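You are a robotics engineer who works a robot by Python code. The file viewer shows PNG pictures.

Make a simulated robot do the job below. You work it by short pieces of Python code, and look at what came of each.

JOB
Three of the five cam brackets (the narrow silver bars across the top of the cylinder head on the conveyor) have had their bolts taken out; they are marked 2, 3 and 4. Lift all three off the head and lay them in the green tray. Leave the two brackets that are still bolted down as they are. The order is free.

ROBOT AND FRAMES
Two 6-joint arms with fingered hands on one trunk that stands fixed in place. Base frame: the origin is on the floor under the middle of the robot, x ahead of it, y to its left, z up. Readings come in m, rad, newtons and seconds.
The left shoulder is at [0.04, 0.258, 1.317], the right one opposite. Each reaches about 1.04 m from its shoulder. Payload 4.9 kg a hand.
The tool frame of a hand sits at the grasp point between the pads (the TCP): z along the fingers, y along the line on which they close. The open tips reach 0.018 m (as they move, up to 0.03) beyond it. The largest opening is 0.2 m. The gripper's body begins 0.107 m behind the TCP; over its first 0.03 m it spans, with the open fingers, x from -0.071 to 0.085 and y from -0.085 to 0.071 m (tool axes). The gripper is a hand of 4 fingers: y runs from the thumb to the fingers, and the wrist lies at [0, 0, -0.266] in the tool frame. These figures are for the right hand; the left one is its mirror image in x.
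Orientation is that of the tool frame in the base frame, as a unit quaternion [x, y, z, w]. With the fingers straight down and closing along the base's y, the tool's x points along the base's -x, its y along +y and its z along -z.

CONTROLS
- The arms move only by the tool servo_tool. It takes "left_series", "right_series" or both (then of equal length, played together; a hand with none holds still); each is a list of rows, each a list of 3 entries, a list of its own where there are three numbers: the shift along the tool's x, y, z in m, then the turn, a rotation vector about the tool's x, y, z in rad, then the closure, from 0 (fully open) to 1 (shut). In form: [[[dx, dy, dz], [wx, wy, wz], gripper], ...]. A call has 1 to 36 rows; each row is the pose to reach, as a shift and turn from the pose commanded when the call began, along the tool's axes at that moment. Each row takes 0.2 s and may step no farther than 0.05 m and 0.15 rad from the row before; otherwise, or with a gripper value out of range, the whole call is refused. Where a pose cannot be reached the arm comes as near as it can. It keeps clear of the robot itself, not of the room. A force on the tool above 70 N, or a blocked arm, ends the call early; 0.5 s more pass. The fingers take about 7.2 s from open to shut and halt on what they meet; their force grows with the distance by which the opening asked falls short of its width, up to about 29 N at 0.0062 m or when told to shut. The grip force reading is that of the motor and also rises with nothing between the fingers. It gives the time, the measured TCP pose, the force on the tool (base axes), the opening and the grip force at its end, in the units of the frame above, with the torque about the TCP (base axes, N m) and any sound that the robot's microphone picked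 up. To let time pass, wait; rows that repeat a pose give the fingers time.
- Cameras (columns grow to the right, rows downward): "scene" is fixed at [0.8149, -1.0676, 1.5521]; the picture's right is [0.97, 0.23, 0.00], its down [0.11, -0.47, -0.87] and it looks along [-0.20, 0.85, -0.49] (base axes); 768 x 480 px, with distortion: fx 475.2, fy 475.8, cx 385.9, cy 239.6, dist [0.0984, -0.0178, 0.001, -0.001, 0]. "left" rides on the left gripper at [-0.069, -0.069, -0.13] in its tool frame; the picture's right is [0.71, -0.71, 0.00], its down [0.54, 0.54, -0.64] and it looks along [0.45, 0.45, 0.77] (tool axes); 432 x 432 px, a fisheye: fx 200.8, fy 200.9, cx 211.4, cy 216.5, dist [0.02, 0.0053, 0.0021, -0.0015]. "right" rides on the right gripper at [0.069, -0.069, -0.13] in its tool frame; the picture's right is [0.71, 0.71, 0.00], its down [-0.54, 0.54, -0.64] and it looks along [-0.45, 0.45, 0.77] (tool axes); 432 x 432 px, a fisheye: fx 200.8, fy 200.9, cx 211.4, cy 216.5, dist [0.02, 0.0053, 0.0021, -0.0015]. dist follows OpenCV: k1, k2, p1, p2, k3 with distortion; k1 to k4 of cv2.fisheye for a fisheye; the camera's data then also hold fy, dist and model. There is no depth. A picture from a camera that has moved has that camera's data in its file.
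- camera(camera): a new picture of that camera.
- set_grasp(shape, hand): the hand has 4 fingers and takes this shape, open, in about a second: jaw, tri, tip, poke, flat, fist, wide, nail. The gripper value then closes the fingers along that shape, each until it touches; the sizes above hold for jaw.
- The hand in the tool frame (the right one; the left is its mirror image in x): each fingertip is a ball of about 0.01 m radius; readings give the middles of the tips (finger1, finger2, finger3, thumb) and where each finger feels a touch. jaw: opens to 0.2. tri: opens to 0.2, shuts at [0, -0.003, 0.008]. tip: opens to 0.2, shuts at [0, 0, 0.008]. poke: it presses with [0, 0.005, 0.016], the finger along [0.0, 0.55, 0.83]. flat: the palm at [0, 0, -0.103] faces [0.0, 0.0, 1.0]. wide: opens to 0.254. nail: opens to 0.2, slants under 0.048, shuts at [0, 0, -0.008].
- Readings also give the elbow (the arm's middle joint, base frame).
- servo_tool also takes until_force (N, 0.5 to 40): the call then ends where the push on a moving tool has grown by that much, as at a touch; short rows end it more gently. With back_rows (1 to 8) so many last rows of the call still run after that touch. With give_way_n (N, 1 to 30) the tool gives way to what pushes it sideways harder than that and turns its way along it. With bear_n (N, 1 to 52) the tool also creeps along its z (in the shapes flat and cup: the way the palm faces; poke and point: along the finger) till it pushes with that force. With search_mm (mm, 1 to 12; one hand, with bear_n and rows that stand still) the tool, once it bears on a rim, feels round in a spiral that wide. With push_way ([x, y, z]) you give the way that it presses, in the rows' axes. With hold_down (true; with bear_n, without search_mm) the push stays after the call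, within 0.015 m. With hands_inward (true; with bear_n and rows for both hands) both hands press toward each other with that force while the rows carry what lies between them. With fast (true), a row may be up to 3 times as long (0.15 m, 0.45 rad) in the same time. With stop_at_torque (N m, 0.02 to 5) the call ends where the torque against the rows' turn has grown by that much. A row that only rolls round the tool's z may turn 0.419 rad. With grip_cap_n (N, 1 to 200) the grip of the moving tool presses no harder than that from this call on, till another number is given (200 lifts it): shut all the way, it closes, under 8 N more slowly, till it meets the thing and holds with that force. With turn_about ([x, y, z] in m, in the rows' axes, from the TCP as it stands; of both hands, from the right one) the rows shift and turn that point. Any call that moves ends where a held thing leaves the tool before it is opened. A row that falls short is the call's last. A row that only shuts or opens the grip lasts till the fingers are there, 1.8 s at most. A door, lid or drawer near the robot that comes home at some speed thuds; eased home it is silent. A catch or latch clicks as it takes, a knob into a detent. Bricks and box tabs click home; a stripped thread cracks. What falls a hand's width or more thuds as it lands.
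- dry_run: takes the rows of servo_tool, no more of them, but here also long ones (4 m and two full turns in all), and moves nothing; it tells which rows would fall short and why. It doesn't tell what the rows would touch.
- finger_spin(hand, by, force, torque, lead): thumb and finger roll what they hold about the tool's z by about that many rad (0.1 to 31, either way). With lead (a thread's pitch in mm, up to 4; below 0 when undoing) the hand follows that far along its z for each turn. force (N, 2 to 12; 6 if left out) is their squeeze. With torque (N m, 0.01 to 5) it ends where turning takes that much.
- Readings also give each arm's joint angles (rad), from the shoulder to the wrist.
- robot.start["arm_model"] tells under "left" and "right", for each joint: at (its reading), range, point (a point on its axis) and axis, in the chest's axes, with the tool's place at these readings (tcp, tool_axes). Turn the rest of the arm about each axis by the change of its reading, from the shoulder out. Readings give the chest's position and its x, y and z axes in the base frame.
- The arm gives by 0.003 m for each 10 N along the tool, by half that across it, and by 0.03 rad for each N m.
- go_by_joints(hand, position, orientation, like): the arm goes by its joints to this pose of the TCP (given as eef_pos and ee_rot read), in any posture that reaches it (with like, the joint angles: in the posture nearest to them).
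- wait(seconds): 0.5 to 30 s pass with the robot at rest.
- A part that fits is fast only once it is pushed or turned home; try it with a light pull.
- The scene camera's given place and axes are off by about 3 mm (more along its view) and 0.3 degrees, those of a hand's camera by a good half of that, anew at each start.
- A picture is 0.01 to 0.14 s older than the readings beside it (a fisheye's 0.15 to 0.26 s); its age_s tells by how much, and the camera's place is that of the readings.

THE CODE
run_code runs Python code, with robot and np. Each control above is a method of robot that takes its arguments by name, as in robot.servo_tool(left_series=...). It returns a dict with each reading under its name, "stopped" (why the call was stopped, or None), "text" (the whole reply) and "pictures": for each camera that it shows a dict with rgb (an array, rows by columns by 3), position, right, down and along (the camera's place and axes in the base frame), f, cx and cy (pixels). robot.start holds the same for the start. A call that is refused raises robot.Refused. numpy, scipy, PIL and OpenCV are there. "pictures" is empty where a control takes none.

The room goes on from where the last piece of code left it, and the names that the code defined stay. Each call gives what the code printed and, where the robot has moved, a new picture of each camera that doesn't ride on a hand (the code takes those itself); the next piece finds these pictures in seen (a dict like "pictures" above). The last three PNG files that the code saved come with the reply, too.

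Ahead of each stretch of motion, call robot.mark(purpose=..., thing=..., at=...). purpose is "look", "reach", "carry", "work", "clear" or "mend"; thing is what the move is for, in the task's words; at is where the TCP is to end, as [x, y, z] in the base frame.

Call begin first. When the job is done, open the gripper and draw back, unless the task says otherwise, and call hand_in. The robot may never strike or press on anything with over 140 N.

Request:
begin()

```text
The code runs in /workdir/runs/start0.
time_s: 0.0
left_eef_pos: [0.3286, 0.3637, 1.2551]
left_ee_rot: [0.0, 1.0, 0.0, -0.001]
left_ft_force: [-0.1, 0.9, 0.2]
left_torque: [0.02, 0.05, 0.02]
left_grip_width: 0.1999
left_finger_force: 0.0
left_shape: jaw
left_fingertips: [[-0.1101, 0.0, 0.0078], [-0.0001, 0.1091, 0.0078], [0.1103, -0.0001, 0.0085], [0.0, -0.1098, 0.0077]]
left_joint angles: [0.417, 2.159, 0.0, 2.32, -1.449, 1.843, -1.552]
left_elbow: [-0.0134, 0.5696, 1.5174]
right_eef_pos: [0.3508, -0.4006, 1.2553]
right_ee_rot: [0.187, 0.982, 0.0, 0.0]
right_ft_force: [0.5, 0.2, 0.1]
right_torque: [0.01, -0.03, -0.02]
right_grip_width: 0.1999
right_finger_force: 0.1
right_shape: jaw
right_fingertips: [[0.109, 0.0005, 0.0078], [0.0007, 0.1089, 0.0079], [-0.1087, -0.0002, 0.008], [-0.0003, -0.1092, 0.0079]]
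right_joint angles: [0.412, 1.986, 0.0, 2.231, -1.684, 2.04, 1.862]
right_elbow: [0.0113, -0.5995, 1.4677]
chest position: [0.0005, -0.0011, 1.3178]
chest axes: [[1.0, 0.0, 0.0], [0.0, 1.0, 0.0], [0.0, 0.0, 1.0]]
at 0 s; pictures: scene
```

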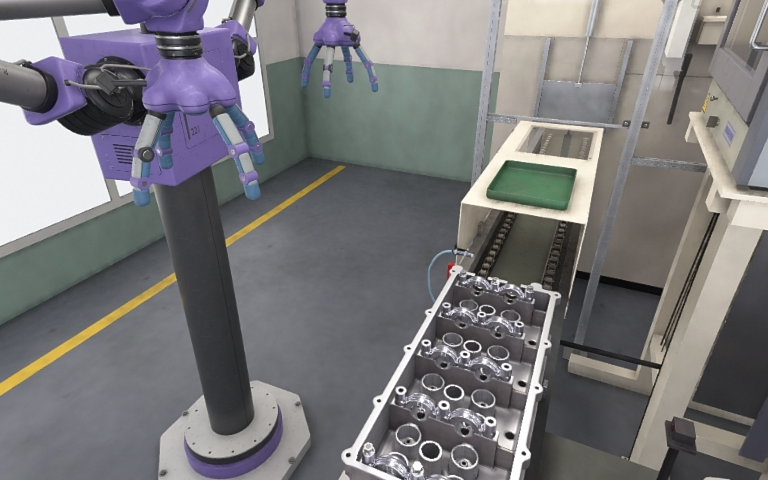

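```python
from PIL import Image
import cv2
print(robot.start.keys())
print(robot.start['arm_model'])
def save(p,name,s=2):
    im=Image.fromarray(p['rgb']); im=im.resize((im.width*s,im.height*s),Image.LANCZOS); im.save(name)
P={}
for c in ['scene','left','right']:
    r=robot.camera(camera=c); P[c]=r['pictures'][c]; save(P[c],c+'0.png',2)
    print({k:v for k,v in P[c].items() if k!='rgb'})
```

```text
dict_keys(['stopped', 'text', 'time_s', 'left_eef_pos', 'left_ee_rot', 'left_ft_force', 'left_torque', 'left_grip_width', 'left_finger_force', 'left_shape', 'left_fingertips', 'left_joint angles', 'left_elbow', 'right_eef_pos', 'right_ee_rot', 'right_ft_force', 'right_torque', 'right_grip_width', 'right_finger_force', 'right_shape', 'right_fingertips', 'right_joint angles', 'right_elbow', 'chest position', 'chest axes', 'pictures', 'arm_model'])
{'left': {'at': [0.41678, 2.1588, 0.0, 2.31884, -1.4488, 1.84359, -1.55125], 'range': [[-1.15192, 2.96706], [-0.40143, 2.56563], [0.0, 0.0], [0.03491, 2.51327], [-2.86234, 2.86234], [-2.86234, 2.86234], [-3.00197, 3.00197]], 'point': [[0.04, 0.1816, 0.0], [0.04, 0.2581, 0.0], [0.0149, 0.3512, 0.0568], [-0.0138, 0.5686, 0.2025], [0.1059, 0.5165, 0.2176], [0.3286, 0.3634, 0.2046], [0.3286, 0.3634, 0.1496]], 'axis': [[0.0, -1.0, 0.0], [0.9144, 0.0, 0.4049], [0.0, 0.0, 0.0], [0.3369, 0.5547, -0.7608], [-0.823, 0.566, 0.0482], [0.0169, 0.8658, 0.5002], [0.0, 0.0, 1.0]], 'slides': [False, False, False, False, False, False, False], 'tcp': [0.3286, 0.3634, -0.0612], 'tool_axes': [[-1.0, 0.0, 0.0], [0.0, 1.0, 0.0], [0.0, 0.0, -1.0]]}, 'right': {'at': [0.4119, 1.98706, 0.0, 2.23036, -1.68372, 2.04081, 1.86139], 'range': [[-1.15192, 2.96706], [-0.40143, 2.56563], [0.0, 0.0], [0.03491, 2.51327], [-2.86234, 2.86234], [-2.86234, 2.86234], [-3.00197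, 3.00197]], 'point': [[0.04, -0.1817, 0.0], [0.04, -0.2581, 0.0], [0.0219, -0.3605, 0.0415], [0.0096, -0.5994, 0.1513], [0.1286, -0.5518, 0.1804], [0.3514, -0.4001, 0.2046], [0.3514, -0.4001, 0.1496]], 'axis': [[0.0, -1.0, 0.0], [-0.9163, 0.0, -0.4004], [0.0, 0.0, 0.0], [-0.3662, 0.4043, 0.8381], [0.8233, 0.5605, 0.0894], [0.0745, 0.8628, -0.5001], [0.0, 0.0001, -1.0]], 'slides': [False, False, False, False, False, False, False], 'tcp': [0.3514, -0.4001, -0.0612], 'tool_axes': [[-0.9299, 0.3679, 0.0001], [0.3679, 0.9299, 0.0001], [0.0, 0.0001, -1.0]]}}
{'position': array([ 0.8149, -1.0676,  1.5521]), 'right': array([0.9724, 0.2332, 0.    ]), 'down': array([ 0.1133, -0.4725, -0.874 ]), 'along': array([-0.2038,  0.8499, -0.4859]), 'f': 475.2, 'cx': 385.9, 'cy': 239.6, 'fy': 475.8, 'dist': array([ 0.0984, -0.0178,  0.001 , -0.001 ,  0.    ]), 'model': 'radial', 'age_s': 0.124}
{'position': array([0.3985, 0.2943, 1.3862]), 'right': array([-7.072e-01, -7.070e-01,  7.000e-04]), 'down': array([-0.5413,  0.5421,  0.6427]), 'along': array([-0.4548,  0.4542, -0.7661]), 'f': 200.8, 'cx': 211.4, 'cy': 216.5, 'fy': 200.9, 'dist': array([ 0.02  ,  0.0053,  0.0021, -0.0015]), 'model': 'fisheye', 'age_s': 0.226}
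{'position': array([ 0.2618, -0.4386,  1.385 ]), 'right': array([-3.969e-01,  9.179e-01,  6.000e-04]), 'down': array([0.7037, 0.3039, 0.6422]), 'along': array([ 0.5894,  0.2553, -0.7665]), 'f': 200.8, 'cx': 211.4, 'cy': 216.5, 'fy': 200.9, 'dist': array([ 0.02  ,  0.0053,  0.0021, -0.0015]), 'model': 'fisheye', 'age_s': 0.217}
at 0 s; pictures: scene0.png, left0.png, right0.png
```

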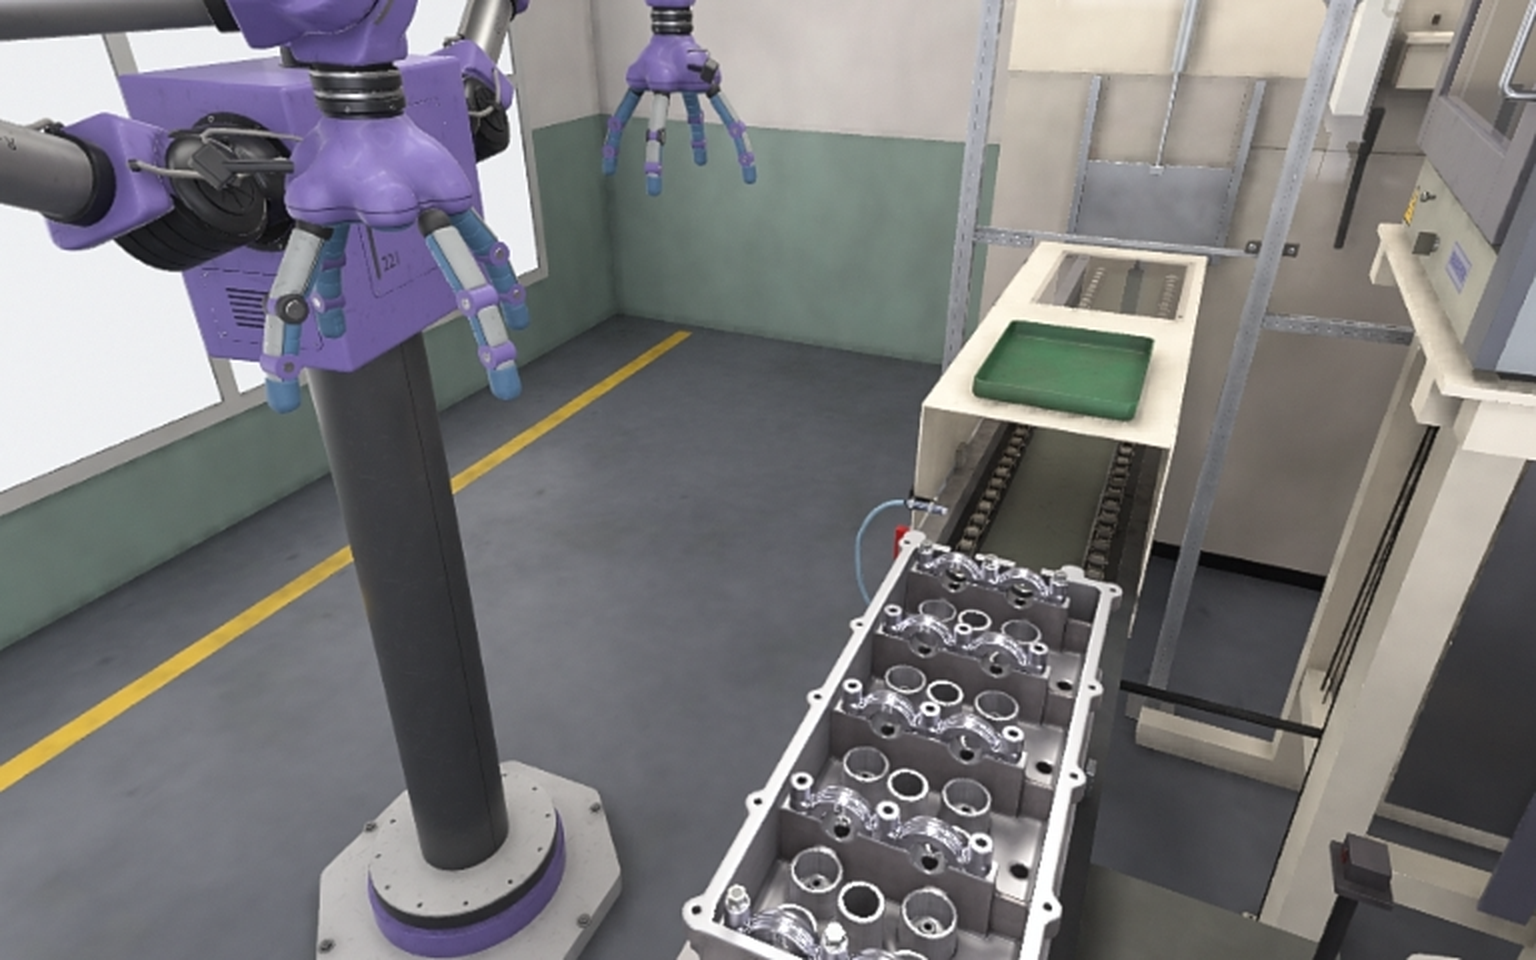

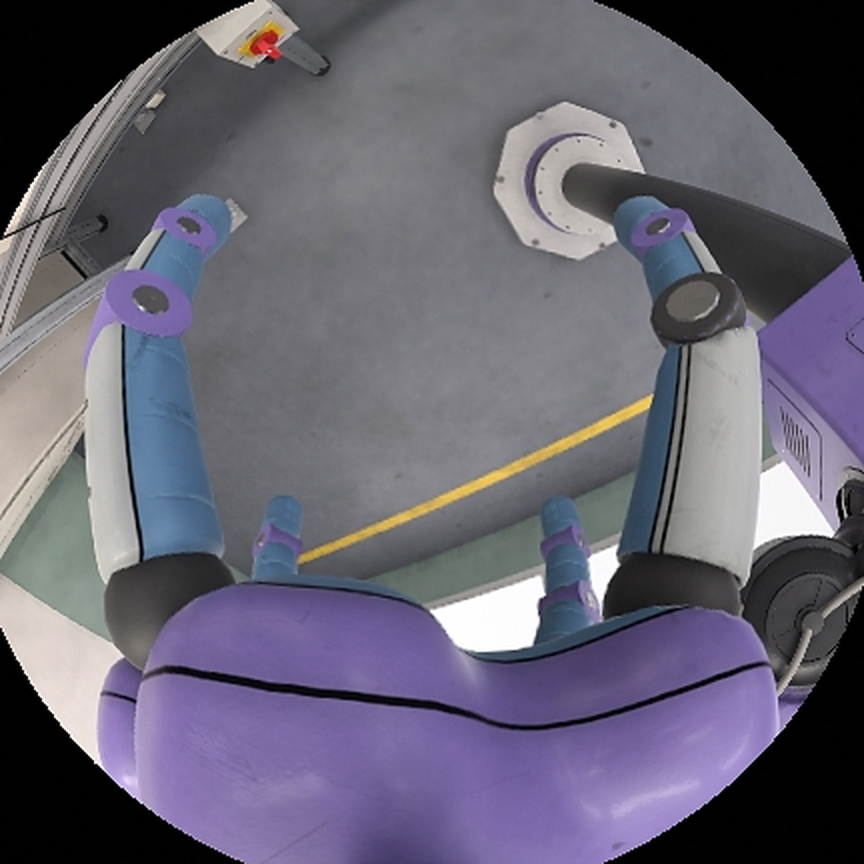

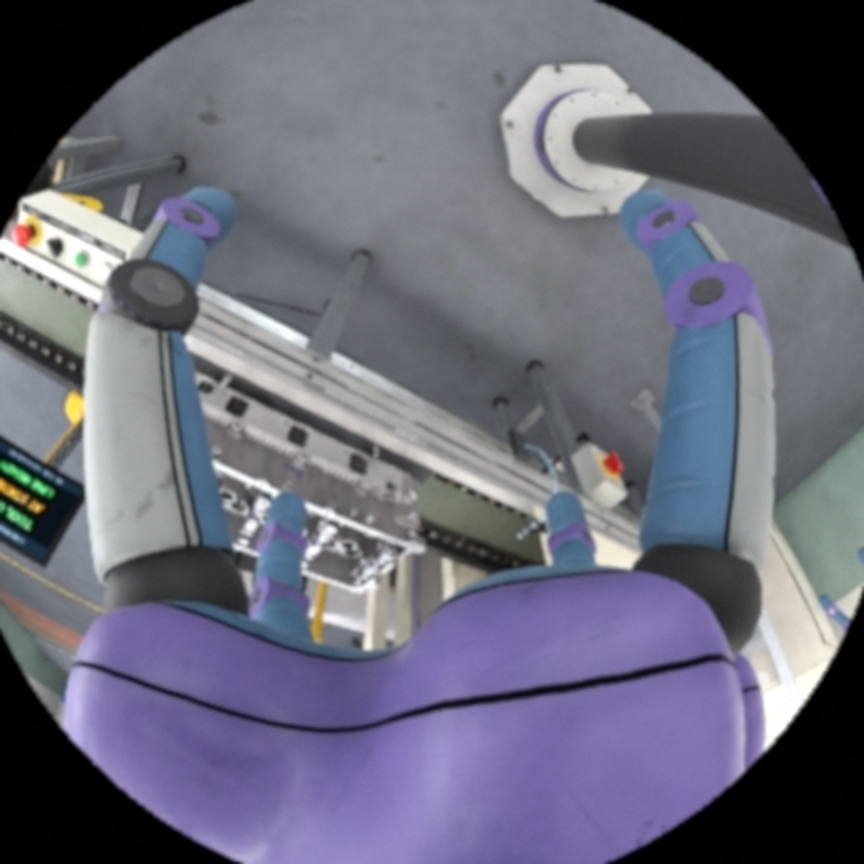

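```python
def crop(p,box,s,name):
    im=Image.fromarray(p['rgb'] if isinstance(p,dict) else p).crop(box); im=im.resize((im.width*s,im.height*s),Image.BICUBIC); im.save(name)
def avg(c,n=8):
    ps=[robot.camera(camera=c)['pictures'][c] for i in range(n)]
    p=dict(ps[-1]); p['rgb']=np.mean([q['rgb'].astype(float) for q in ps],0).round().astype(np.uint8); return p
S0=avg('scene'); R0=avg('right'); L0=avg('left')
crop(S0,(330,250,580,480),5,'a.png')
crop(R0,(80,170,300,340),6,'b.png')
crop(S0,(450,120,620,240),7,'c.png')
```

```text
at 0 s; pictures: a.png, b.png, c.png
```

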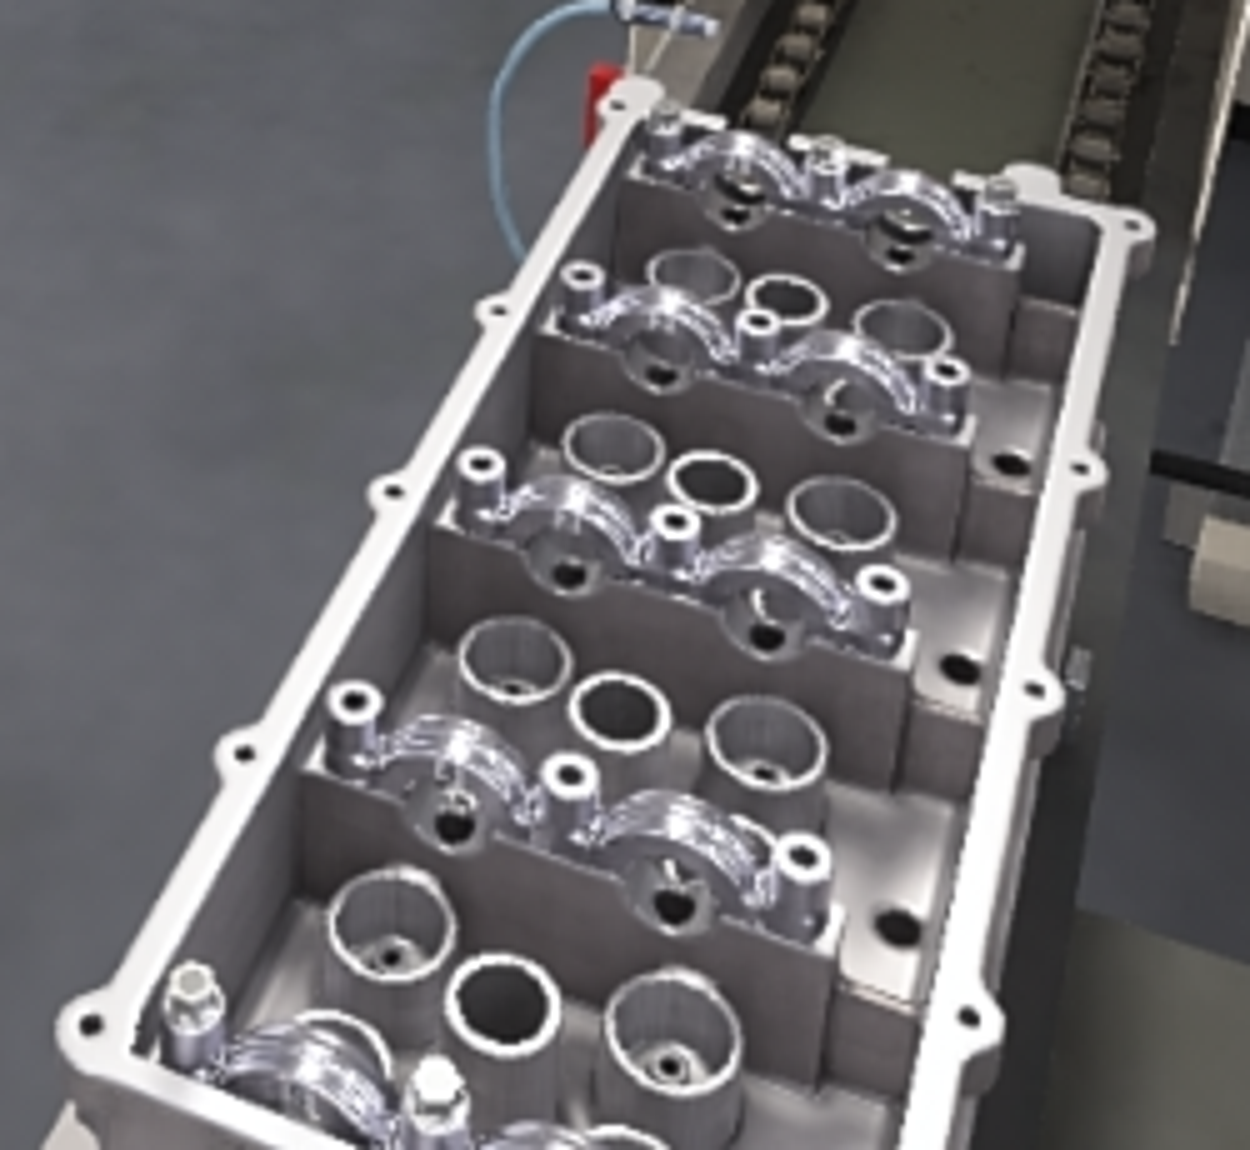

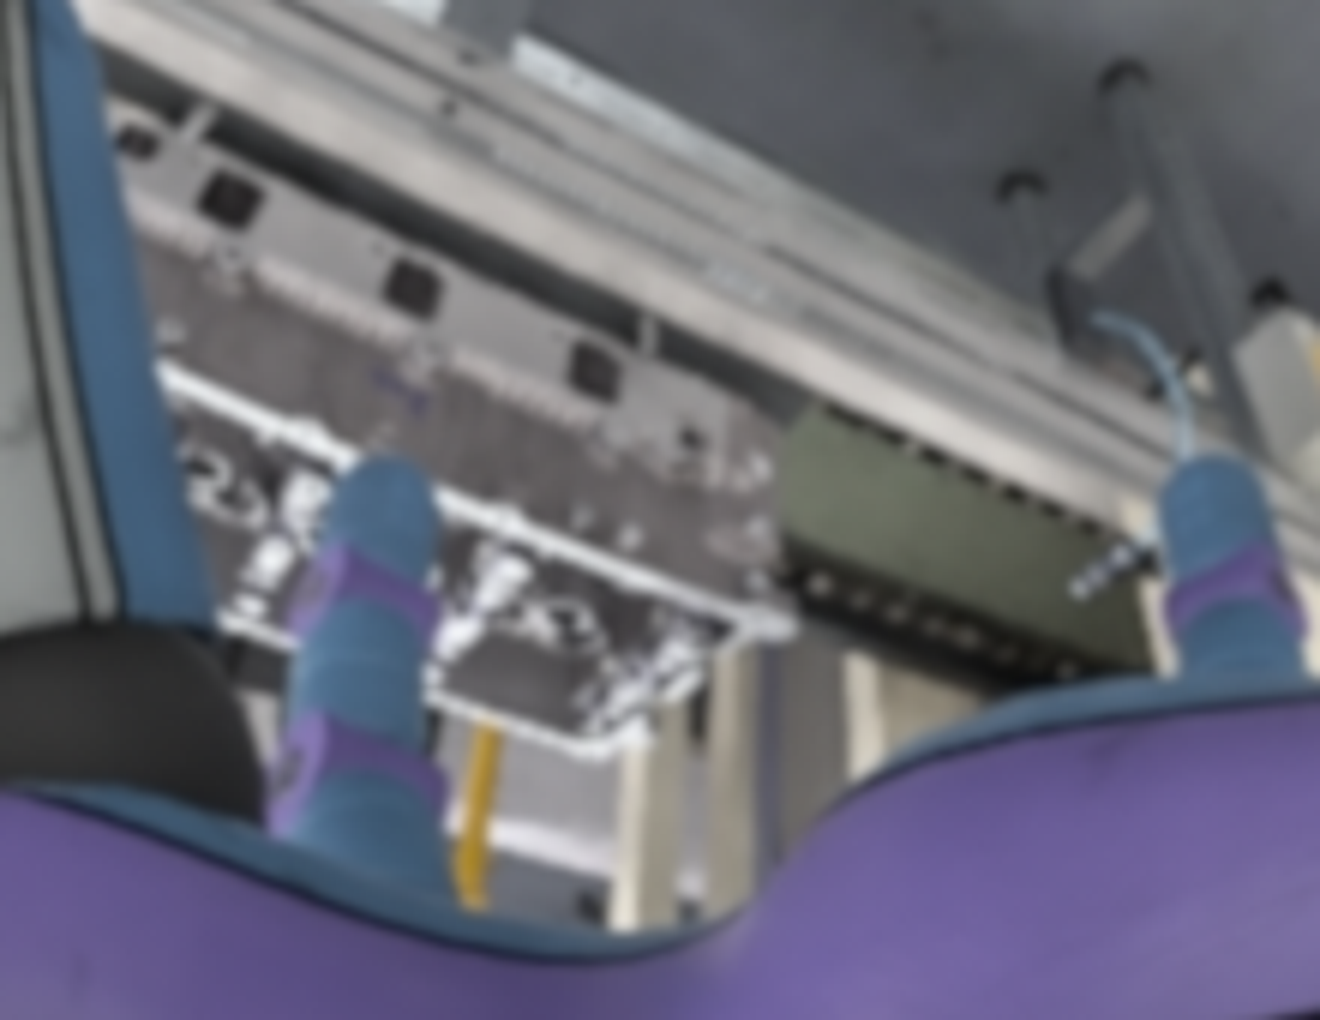

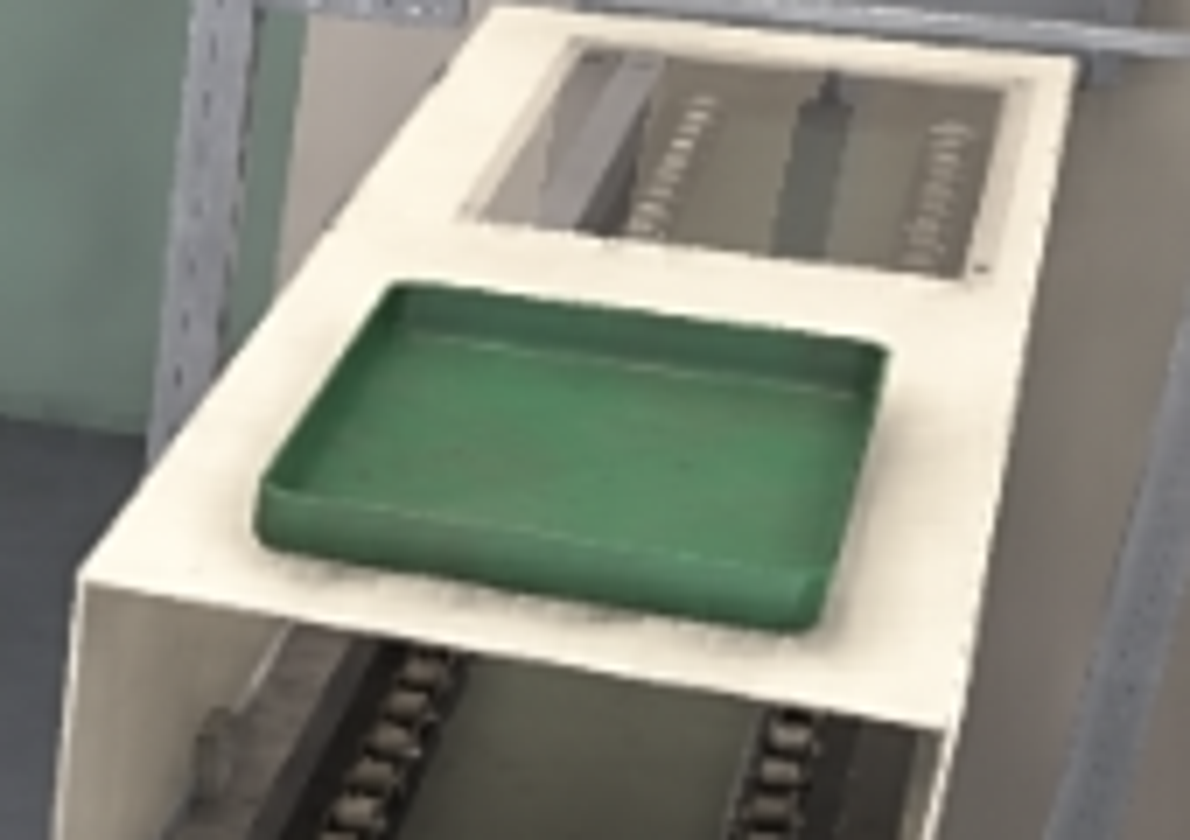

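```python
from scipy.spatial.transform import Rotation as Rot
def K(p): return np.array([[p['f'],0,p['cx']],[0,p['fy'],p['cy']],[0,0,1.]])
def RM(p):
    M=np.array([p['right'],p['down'],p['along']]).T
    u,s,vt=np.linalg.svd(M); return u@vt
def ray(p,uv):
    a=np.array(uv,float).reshape(1,1,2)
    if p['model']=='fisheye': n=cv2.fisheye.undistortPoints(a,K(p),np.array(p['dist']))[0,0]
    else: n=cv2.undistortPointsIter(a,K(p),np.array(p['dist']),None,None,(3,100,1e-9))[0,0]
    d=RM(p)@np.array([n[0],n[1],1]); return np.array(p['position']),d/np.linalg.norm(d)
def proj(p,X):
    X=np.array(X,float).reshape(-1,3); c=(X-p['position'])@RM(p)
    if p['model']=='fisheye': uv=cv2.fisheye.projectPoints(c.reshape(-1,1,3),np.zeros(3),np.zeros(3),K(p),np.array(p['dist']))[0]
    else: uv=cv2.projectPoints(c,np.zeros(3),np.zeros(3),K(p),np.array(p['dist']))[0]
    return uv.reshape(-1,2)
def onz(p,uv,z):
    o,d=ray(p,uv); return o+d*(z-o[2])/d[2]
def tri(*obs):
    A=np.zeros((3,3));b=np.zeros(3);rs=[ray(p,uv) for p,uv in obs]
    for o,d in rs: M=np.eye(3)-np.outer(d,d);A+=M;b+=M@o
    X=np.linalg.solve(A,b); return X,[float(np.linalg.norm(np.cross(X-o,d))) for o,d in rs]
def un(box,s): return lambda X,Y:(box[0]+(X+.5)/s-.5,box[1]+(Y+.5)/s-.5)
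ua=un((330,250),5);ub=un((80,170),6);uc=un((450,120),7)
np.set_printoptions(precision=4,suppress=True)
for a,b in [((617,105),(775,625)),((497,311),(507,515)),((393,491),(305,432)),((1132,225),(625,748))]:
    print(tri((S0,ua(*a)),(R0,ub(*b))))
for z in [1.05,1.1]:
  print(z)
  for a in [(617,105),(497,311),(393,491),(244,753),(91,1024),(1132,225),(1080,469),(1035,690),(968,1017)]: print(onz(S0,ua(*a),z))
```

```text
(array([ 0.7577, -0.234 ,  1.0239]), [0.002483820857746347, 0.00248382085774657])
(array([ 0.7302, -0.3854,  1.0238]), [0.0008103345709145438, 0.0008103345709146828])
(array([ 0.7122, -0.4888,  1.0259]), [0.0013052282448064907, 0.0013052282448065985])
(array([ 0.9562, -0.2557,  1.0107]), [0.00021336038230275445, 0.00021336038230276665])
1.05
[ 0.7599 -0.2793  1.05  ]
[ 0.7347 -0.4181  1.05  ]
[ 0.7174 -0.5137  1.05  ]
[ 0.698  -0.6229  1.05  ]
[ 0.6826 -0.7093  1.05  ]
[ 0.946  -0.3143  1.05  ]
[ 0.9213 -0.4522  1.05  ]
[ 0.9042 -0.5485  1.05  ]
[ 0.8843 -0.6573  1.05  ]
1.1
[ 0.7654 -0.3578  1.1   ]
[ 0.7427 -0.4828  1.1   ]
[ 0.7271 -0.5689  1.1   ]
[ 0.7096 -0.6671  1.1   ]
[ 0.6958 -0.745   1.1   ]
[ 0.933  -0.3893  1.1   ]
[ 0.9107 -0.5135  1.1   ]
[ 0.8953 -0.6002  1.1   ]
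[ 0.8774 -0.6982  1.1   ]
at 0 s; pictures: none, as the robot has not moved
```

```python
holes={'far':[(581,275),(759,321),(945,370)],'mid':[(481,464),(675,521),(883,583)],'near':[(353,701),(569,775),(802,857)]}
for z in [1.024,1.035,1.045]:
  print(z)
  for k,v in holes.items():
    q=[onz(S0,ua(*a),z) for a in v]; print(k,*q,np.linalg.norm(q[2]-q[0]),np.degrees(np.arctan2(*(q[2]-q[0])[1::-1])))
for z in [0.95,1.0,1.05]:
  print(z)
  for a in [(262,483),(395,280),(892,345),(828,575),(80,578),(950,728),(495,5),(1078,58)]: print(onz(S0,uc(*a),z))
crop(R0,(250,200,432,380),6,'b.png')
crop(L0,(0,0,200,260),5,'c.png')
im=Image.fromarray(R0['rgb']).crop((0,200,70,300)).rotate(180).resize((700,1000),Image.BICUBIC);im.save('a.png')
```

```text
1.024
far [ 0.7571 -0.3561  1.024 ] [ 0.8217 -0.3678  1.024 ] [ 0.8851 -0.3796  1.024 ] 0.13015409626726115 -10.404650288410926
mid [ 0.7379 -0.4656  1.024 ] [ 0.8019 -0.4772  1.024 ] [ 0.866  -0.4888  1.024 ] 0.130120343382229 -10.243065249766797
near [ 0.7179 -0.5741  1.024 ] [ 0.7821 -0.5858  1.024 ] [ 0.8461 -0.5978  1.024 ] 0.1303312388680431 -10.489170783027564
1.035
far [ 0.7583 -0.3709  1.035 ] [ 0.8216 -0.3824  1.035 ] [ 0.8837 -0.394   1.035 ] 0.12744306604771974 -10.404650288410878
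mid [ 0.7395 -0.4782  1.035 ] [ 0.8022 -0.4895  1.035 ] [ 0.8649 -0.5008  1.035 ] 0.12741001621463857 -10.243065249766733
near [ 0.72   -0.5844  1.035 ] [ 0.7828 -0.5959  1.035 ] [ 0.8454 -0.6076  1.035 ] 0.12761651887647255 -10.489170783027582
1.045
far [ 0.7594 -0.3844  1.045 ] [ 0.8215 -0.3957  1.045 ] [ 0.8823 -0.407   1.045 ] 0.12497849312086386 -10.404650288410899
mid [ 0.741  -0.4896  1.045 ] [ 0.8024 -0.5006  1.045 ] [ 0.8639 -0.5118  1.045 ] 0.12494608242592 -10.243065249766744
near [ 0.7218 -0.5937  1.045 ] [ 0.7834 -0.605   1.045 ] [ 0.8449 -0.6165  1.045 ] 0.12514859161140826 -10.489170783027557
0.95
[0.7996 0.3891 0.95  ]
[0.8524 0.6809 0.95  ]
[1.092  0.6344 0.95  ]
[1.0384 0.3402 0.95  ]
[0.7292 0.2655 0.95  ]
[1.0711 0.2006 0.95  ]
[0.9041 1.2403 0.95  ]
[1.2502 1.1788 0.95  ]
1.0
[0.8009 0.2681 1.    ]
[0.8493 0.5357 1.    ]
[1.069 0.493 1.   ]
[1.0199 0.2233 1.    ]
[0.7363 0.1548 1.    ]
[1.0498 0.0953 1.    ]
[0.8967 1.0487 1.    ]
[1.2141 0.9923 1.    ]
1.05
[0.8021 0.1471 1.05  ]
[0.8462 0.3905 1.05  ]
[1.046  0.3517 1.05  ]
[1.0013 0.1064 1.05  ]
[0.7434 0.0441 1.05  ]
[ 1.0285 -0.0101  1.05  ]
[0.8893 0.857  1.05  ]
[1.1779 0.8057 1.05  ]
at 0 s; pictures: b.png, c.png, a.png
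```

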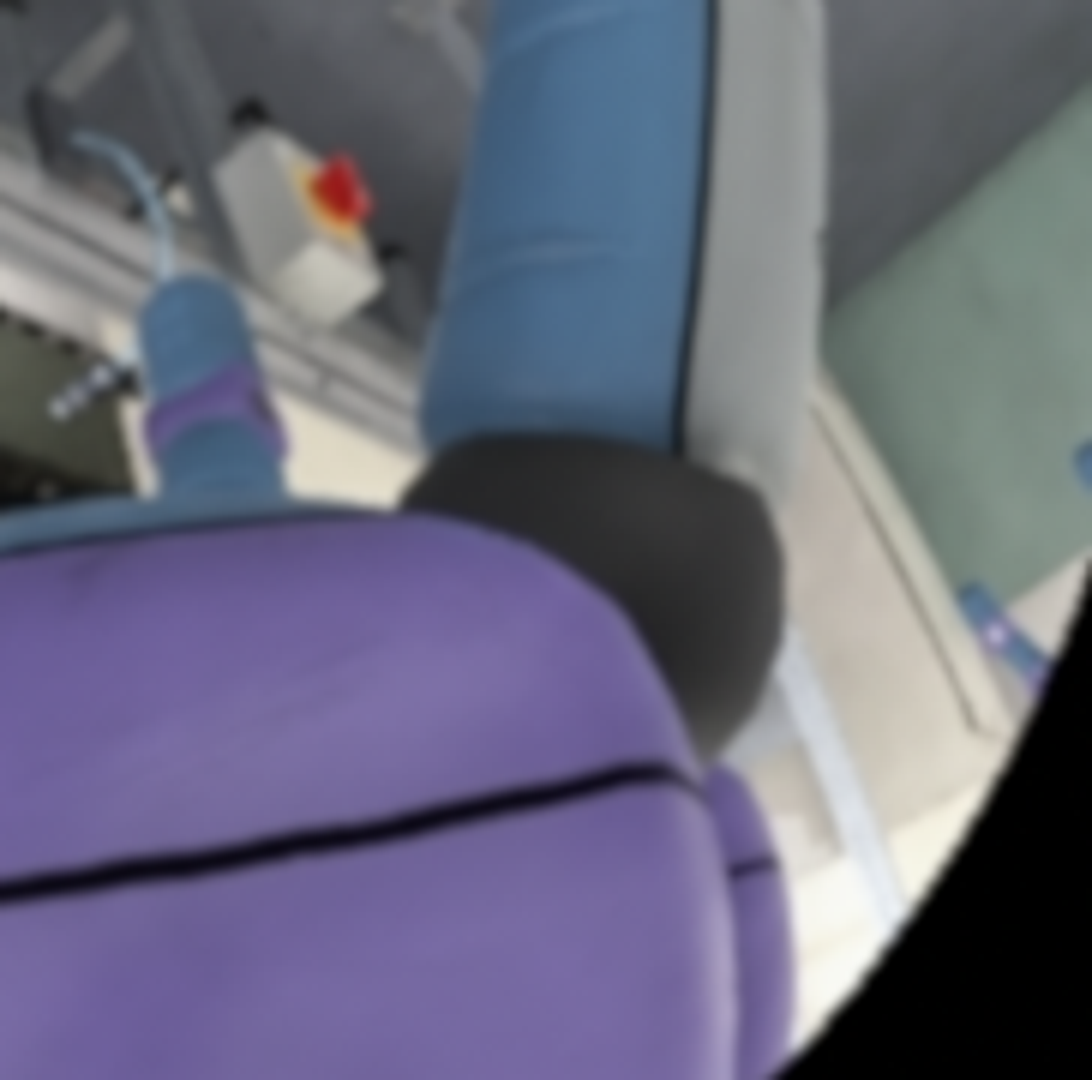

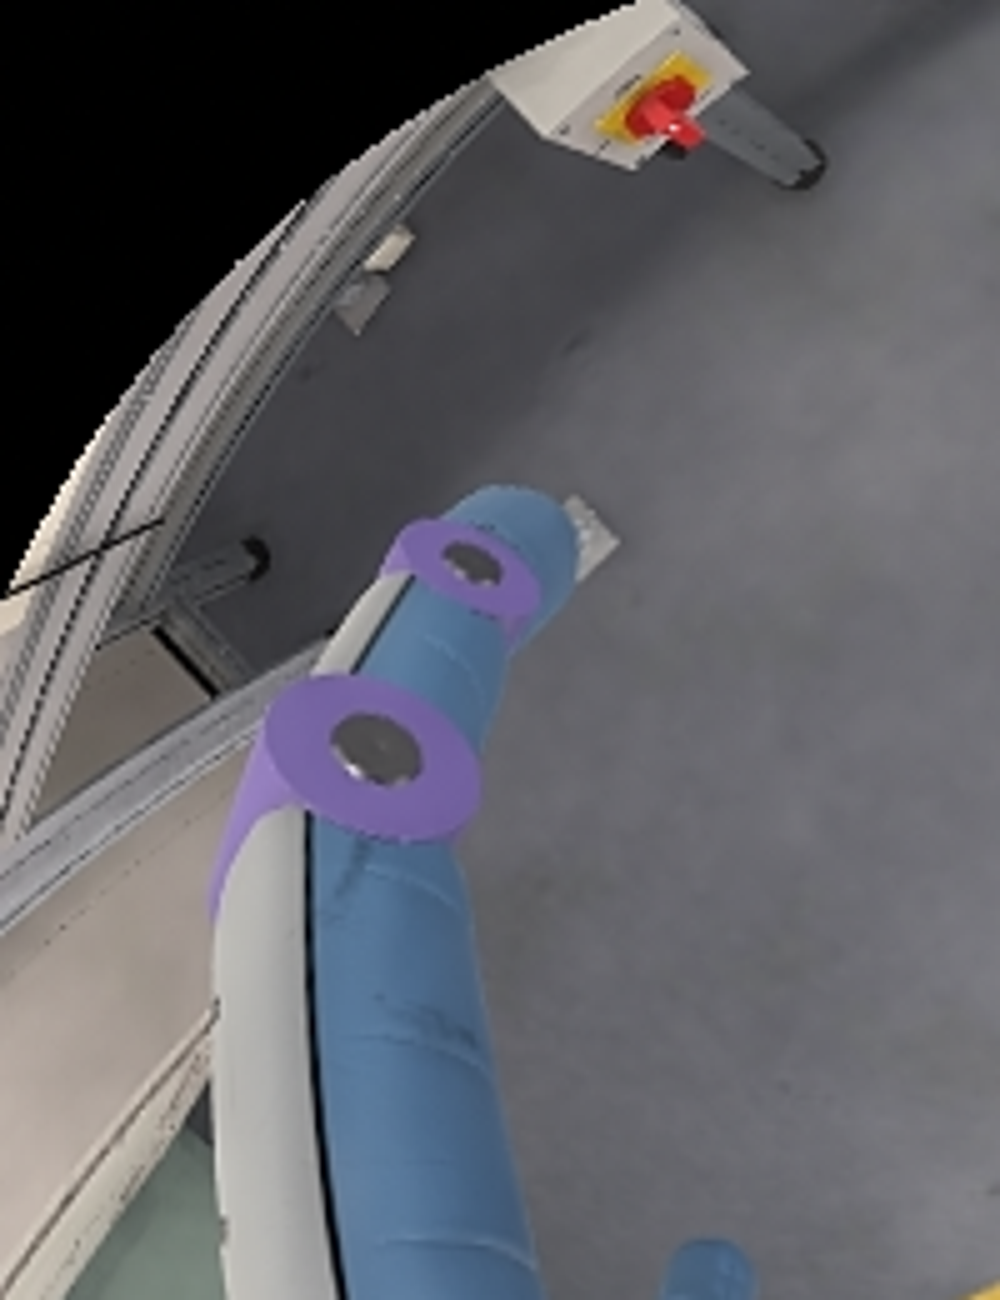

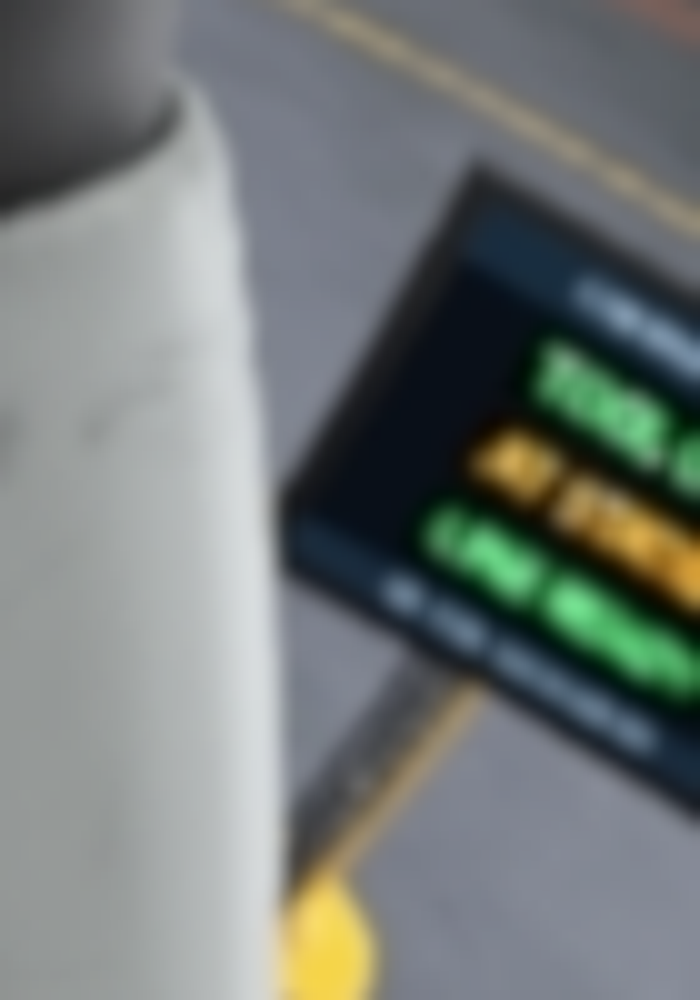

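```python
ub2=un((250,200),6)
o1,d1=ray(S0,uc(80,578))
for q in [(140,490),(122,410),(103,330)]:
    o2,d2=ray(R0,ub2(*q))
    t=np.linalg.solve(np.array([d1[:2],-d2[:2]]).T,(o2-o1)[:2]); print(o1+t[0]*d1,o2+t[1]*d2)
```

```text
[0.7452 0.016  1.0627] [0.7452 0.016  1.0091]
[0.7452 0.016  1.0627] [0.7452 0.016  0.9481]
[0.7452 0.0158 1.0628] [0.7452 0.0158 0.8811]
at 0 s; pictures: none, as the robot has not moved
```

```python
yaw=np.radians(-10.4); ex=np.array([np.cos(yaw),np.sin(yaw),0]); ey=np.array([-np.sin(yaw),np.cos(yaw),0]); ez=np.array([0,0,1.])
H=np.array([ex,ey,ez])  # base->head coords
zc=1.063
for a in [(80,578),(950,728),(495,5),(1078,58),(262,545),(812,632),(405,332),(860,398)]: print(a,H@onz(S0,uc(*a),zc))
for z in (1.085,1.09,1.095):
  print(z,[H@onz(S0,uc(*a),z) for a in [(258,487),(395,278),(893,343),(832,577)]])
print('head')
for a in [(617,105),(497,311),(393,491),(244,753),(91,1024),(1132,225),(1080,469),(1035,690),(968,1017)]: print(H@onz(S0,ua(*a),1.024))
for k,v in holes.items(): print(k,[H@onz(S0,ua(*a),1.03) for a in v])
print('shoulder',H@np.array([.04,-.258,1.317]),H@np.array([.04,.258,1.317]))
crop(S0,(385,375,505,450),11,'a.png')
crop(S0,(410,295,535,390),11,'b.png')
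```

```text
(80, 578) [0.7303 0.1496 1.063 ]
(950, 728) [1.013  0.1479 1.063 ]
(495, 5) [0.7271 0.9541 1.063 ]
(1078, 58) [1.0126 0.9557 1.063 ]
(262, 545) [0.7818 0.2029 1.063 ]
(812, 632) [0.9664 0.2046 1.063 ]
(405, 332) [0.7845 0.4382 1.063 ]
(860, 398) [0.9602 0.4323 1.063 ]
1.085 [array([0.7781, 0.2023, 1.085 ]), array([0.7775, 0.4389, 1.085 ]), array([0.9675, 0.4369, 1.085 ]), array([0.969 , 0.2014, 1.085 ])]
1.09 [array([0.7804, 0.1904, 1.09  ]), array([0.7798, 0.4245, 1.09  ]), array([0.9678, 0.4226, 1.09  ]), array([0.9693, 0.1896, 1.09  ])]
1.095 [array([0.7828, 0.1786, 1.095 ]), array([0.7821, 0.4101, 1.095 ]), array([0.9681, 0.4082, 1.095 ]), array([0.9695, 0.1778, 1.095 ])]
head
[ 0.7877 -0.0979  1.024 ]
[ 0.7879 -0.2463  1.024 ]
[ 0.7882 -0.3485  1.024 ]
[ 0.7888 -0.4651  1.024 ]
[ 0.7893 -0.5574  1.024 ]
[ 0.9869 -0.0988  1.024 ]
[ 0.9875 -0.2461  1.024 ]
[ 0.988 -0.349  1.024]
[ 0.9881 -0.4654  1.024 ]
far [array([ 0.8111, -0.2214,  1.03  ]), array([ 0.876 , -0.2213,  1.03  ]), array([ 0.9397, -0.2214,  1.03  ])]
mid [array([ 0.8119, -0.3314,  1.03  ]), array([ 0.8763, -0.3311,  1.03  ]), array([ 0.9406, -0.331 ,  1.03  ])]
near [array([ 0.8119, -0.4404,  1.03  ]), array([ 0.8764, -0.4403,  1.03  ]), array([ 0.9407, -0.4406,  1.03  ])]
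shoulder [ 0.0859 -0.2465  1.317 ] [-0.0072  0.261   1.317 ]
at 0 s; pictures: a.png, b.png
```

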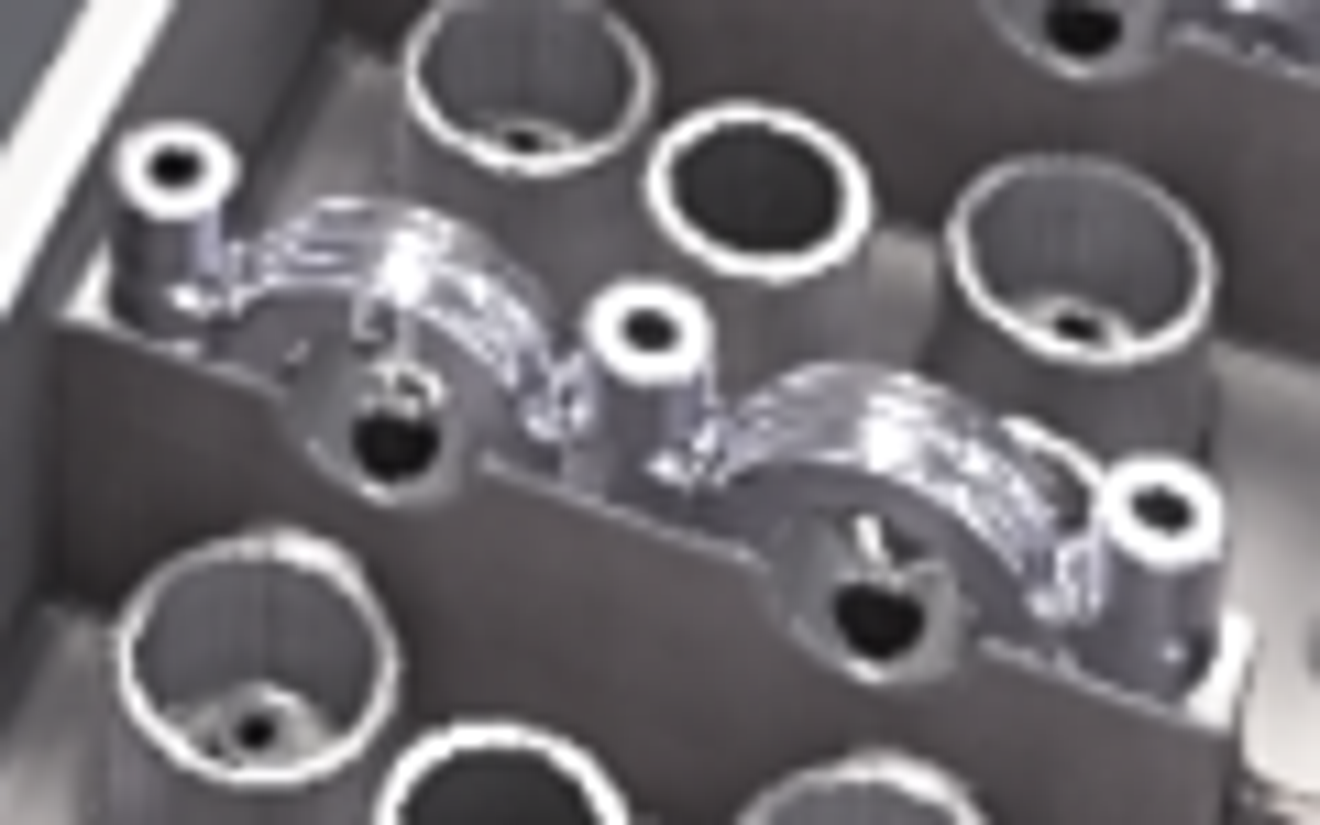

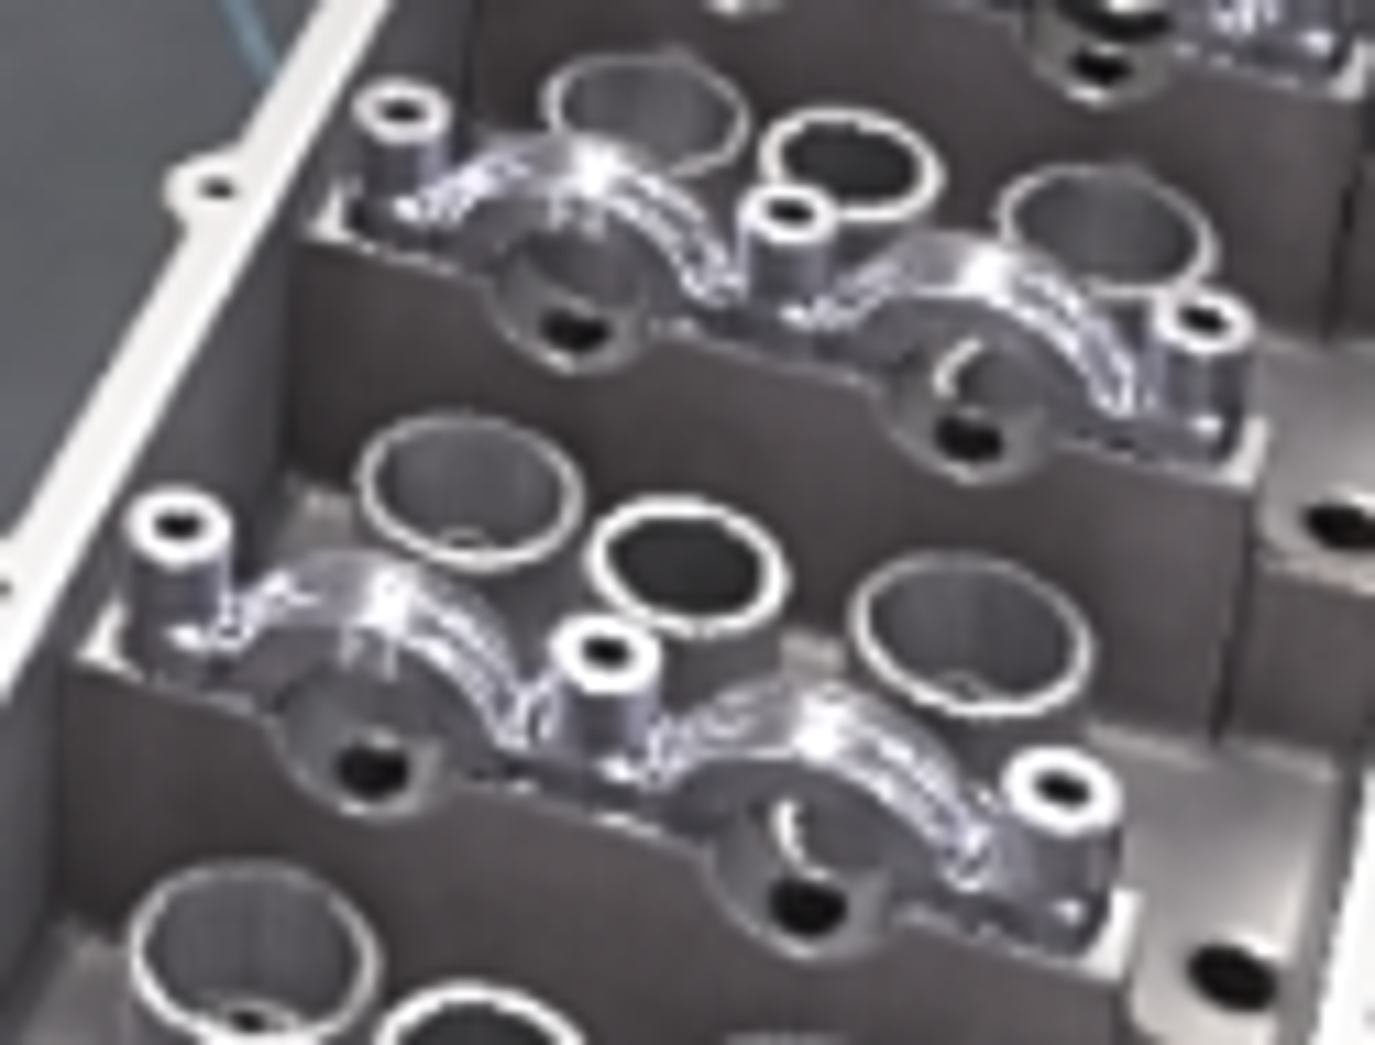

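```python
def B(p): return H.T@np.array(p,float)
def ori(t,psi=0,rho=0):
    # lean t about the pinch axis (fingers toward +x'), roll rho about the bar (fingers toward +y'), yaw psi from the head's axes; degrees
    R0_=np.diag([-1.,1,-1])
    return H.T@(Rot.from_euler('z',psi,degrees=True)*Rot.from_euler('x',rho,degrees=True)*Rot.from_euler('y',-t,degrees=True)).as_matrix()@R0_
print(H@ori(38,0,15))
robot.mark(purpose='reach',thing='loose cam bracket nearest the tray',at=B([0.836,-0.221,1.03]).tolist())
r=robot.set_grasp(shape='tip',hand='right'); print(r['text'])
S1=avg('scene',4); R1=avg('right',4)
crop(S1,(80,20,330,240),5,'a.png'); save(R1,'b.png')
```

```text
[[-0.788   0.      0.6157]
 [ 0.1593  0.9659  0.204 ]
 [-0.5947  0.2588 -0.7612]]
time_s: 0.9
left_eef_pos: [0.3286, 0.3637, 1.2551]
left_ee_rot: [0.0, 1.0, 0.0, -0.001]
left_ft_force: [-0.4, -0.2, 0.6]
left_torque: [0.01, 0.02, 0.0]
left_grip_width: 0.1999
left_finger_force: 0.0
left_shape: jaw
left_fingertips: [[-0.1101, 0.0, 0.0078], [-0.0001, 0.1091, 0.0078], [0.1103, -0.0001, 0.0085], [0.0, -0.1098, 0.0077]]
left_joint angles: [0.417, 2.159, 0.0, 2.32, -1.449, 1.843, -1.552]
left_elbow: [-0.0134, 0.5696, 1.5174]
right_eef_pos: [0.3508, -0.4006, 1.2553]
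right_ee_rot: [0.187, 0.982, 0.0, 0.0]
right_ft_force: [-0.2, -0.1, -0.3]
right_torque: [-0.03, -0.03, 0.01]
right_grip_width: 0.1999
right_finger_force: 0.1
right_shape: tip
right_fingertips: [[0.144, 0.0005, -0.0116], [0.0007, 0.1089, 0.0079], [-0.144, 0.0007, -0.0132], [-0.0003, -0.1092, 0.0079]]
right_joint angles: [0.412, 1.986, 0.0, 2.231, -1.684, 2.04, 1.862]
right_elbow: [0.0113, -0.5995, 1.4677]
chest position: [0.0005, -0.0011, 1.3178]
chest axes: [[1.0, 0.0, 0.0], [0.0, 1.0, 0.0], [0.0, 0.0, 1.0]]
at 1 s; pictures: scene, a.png, b.png
```

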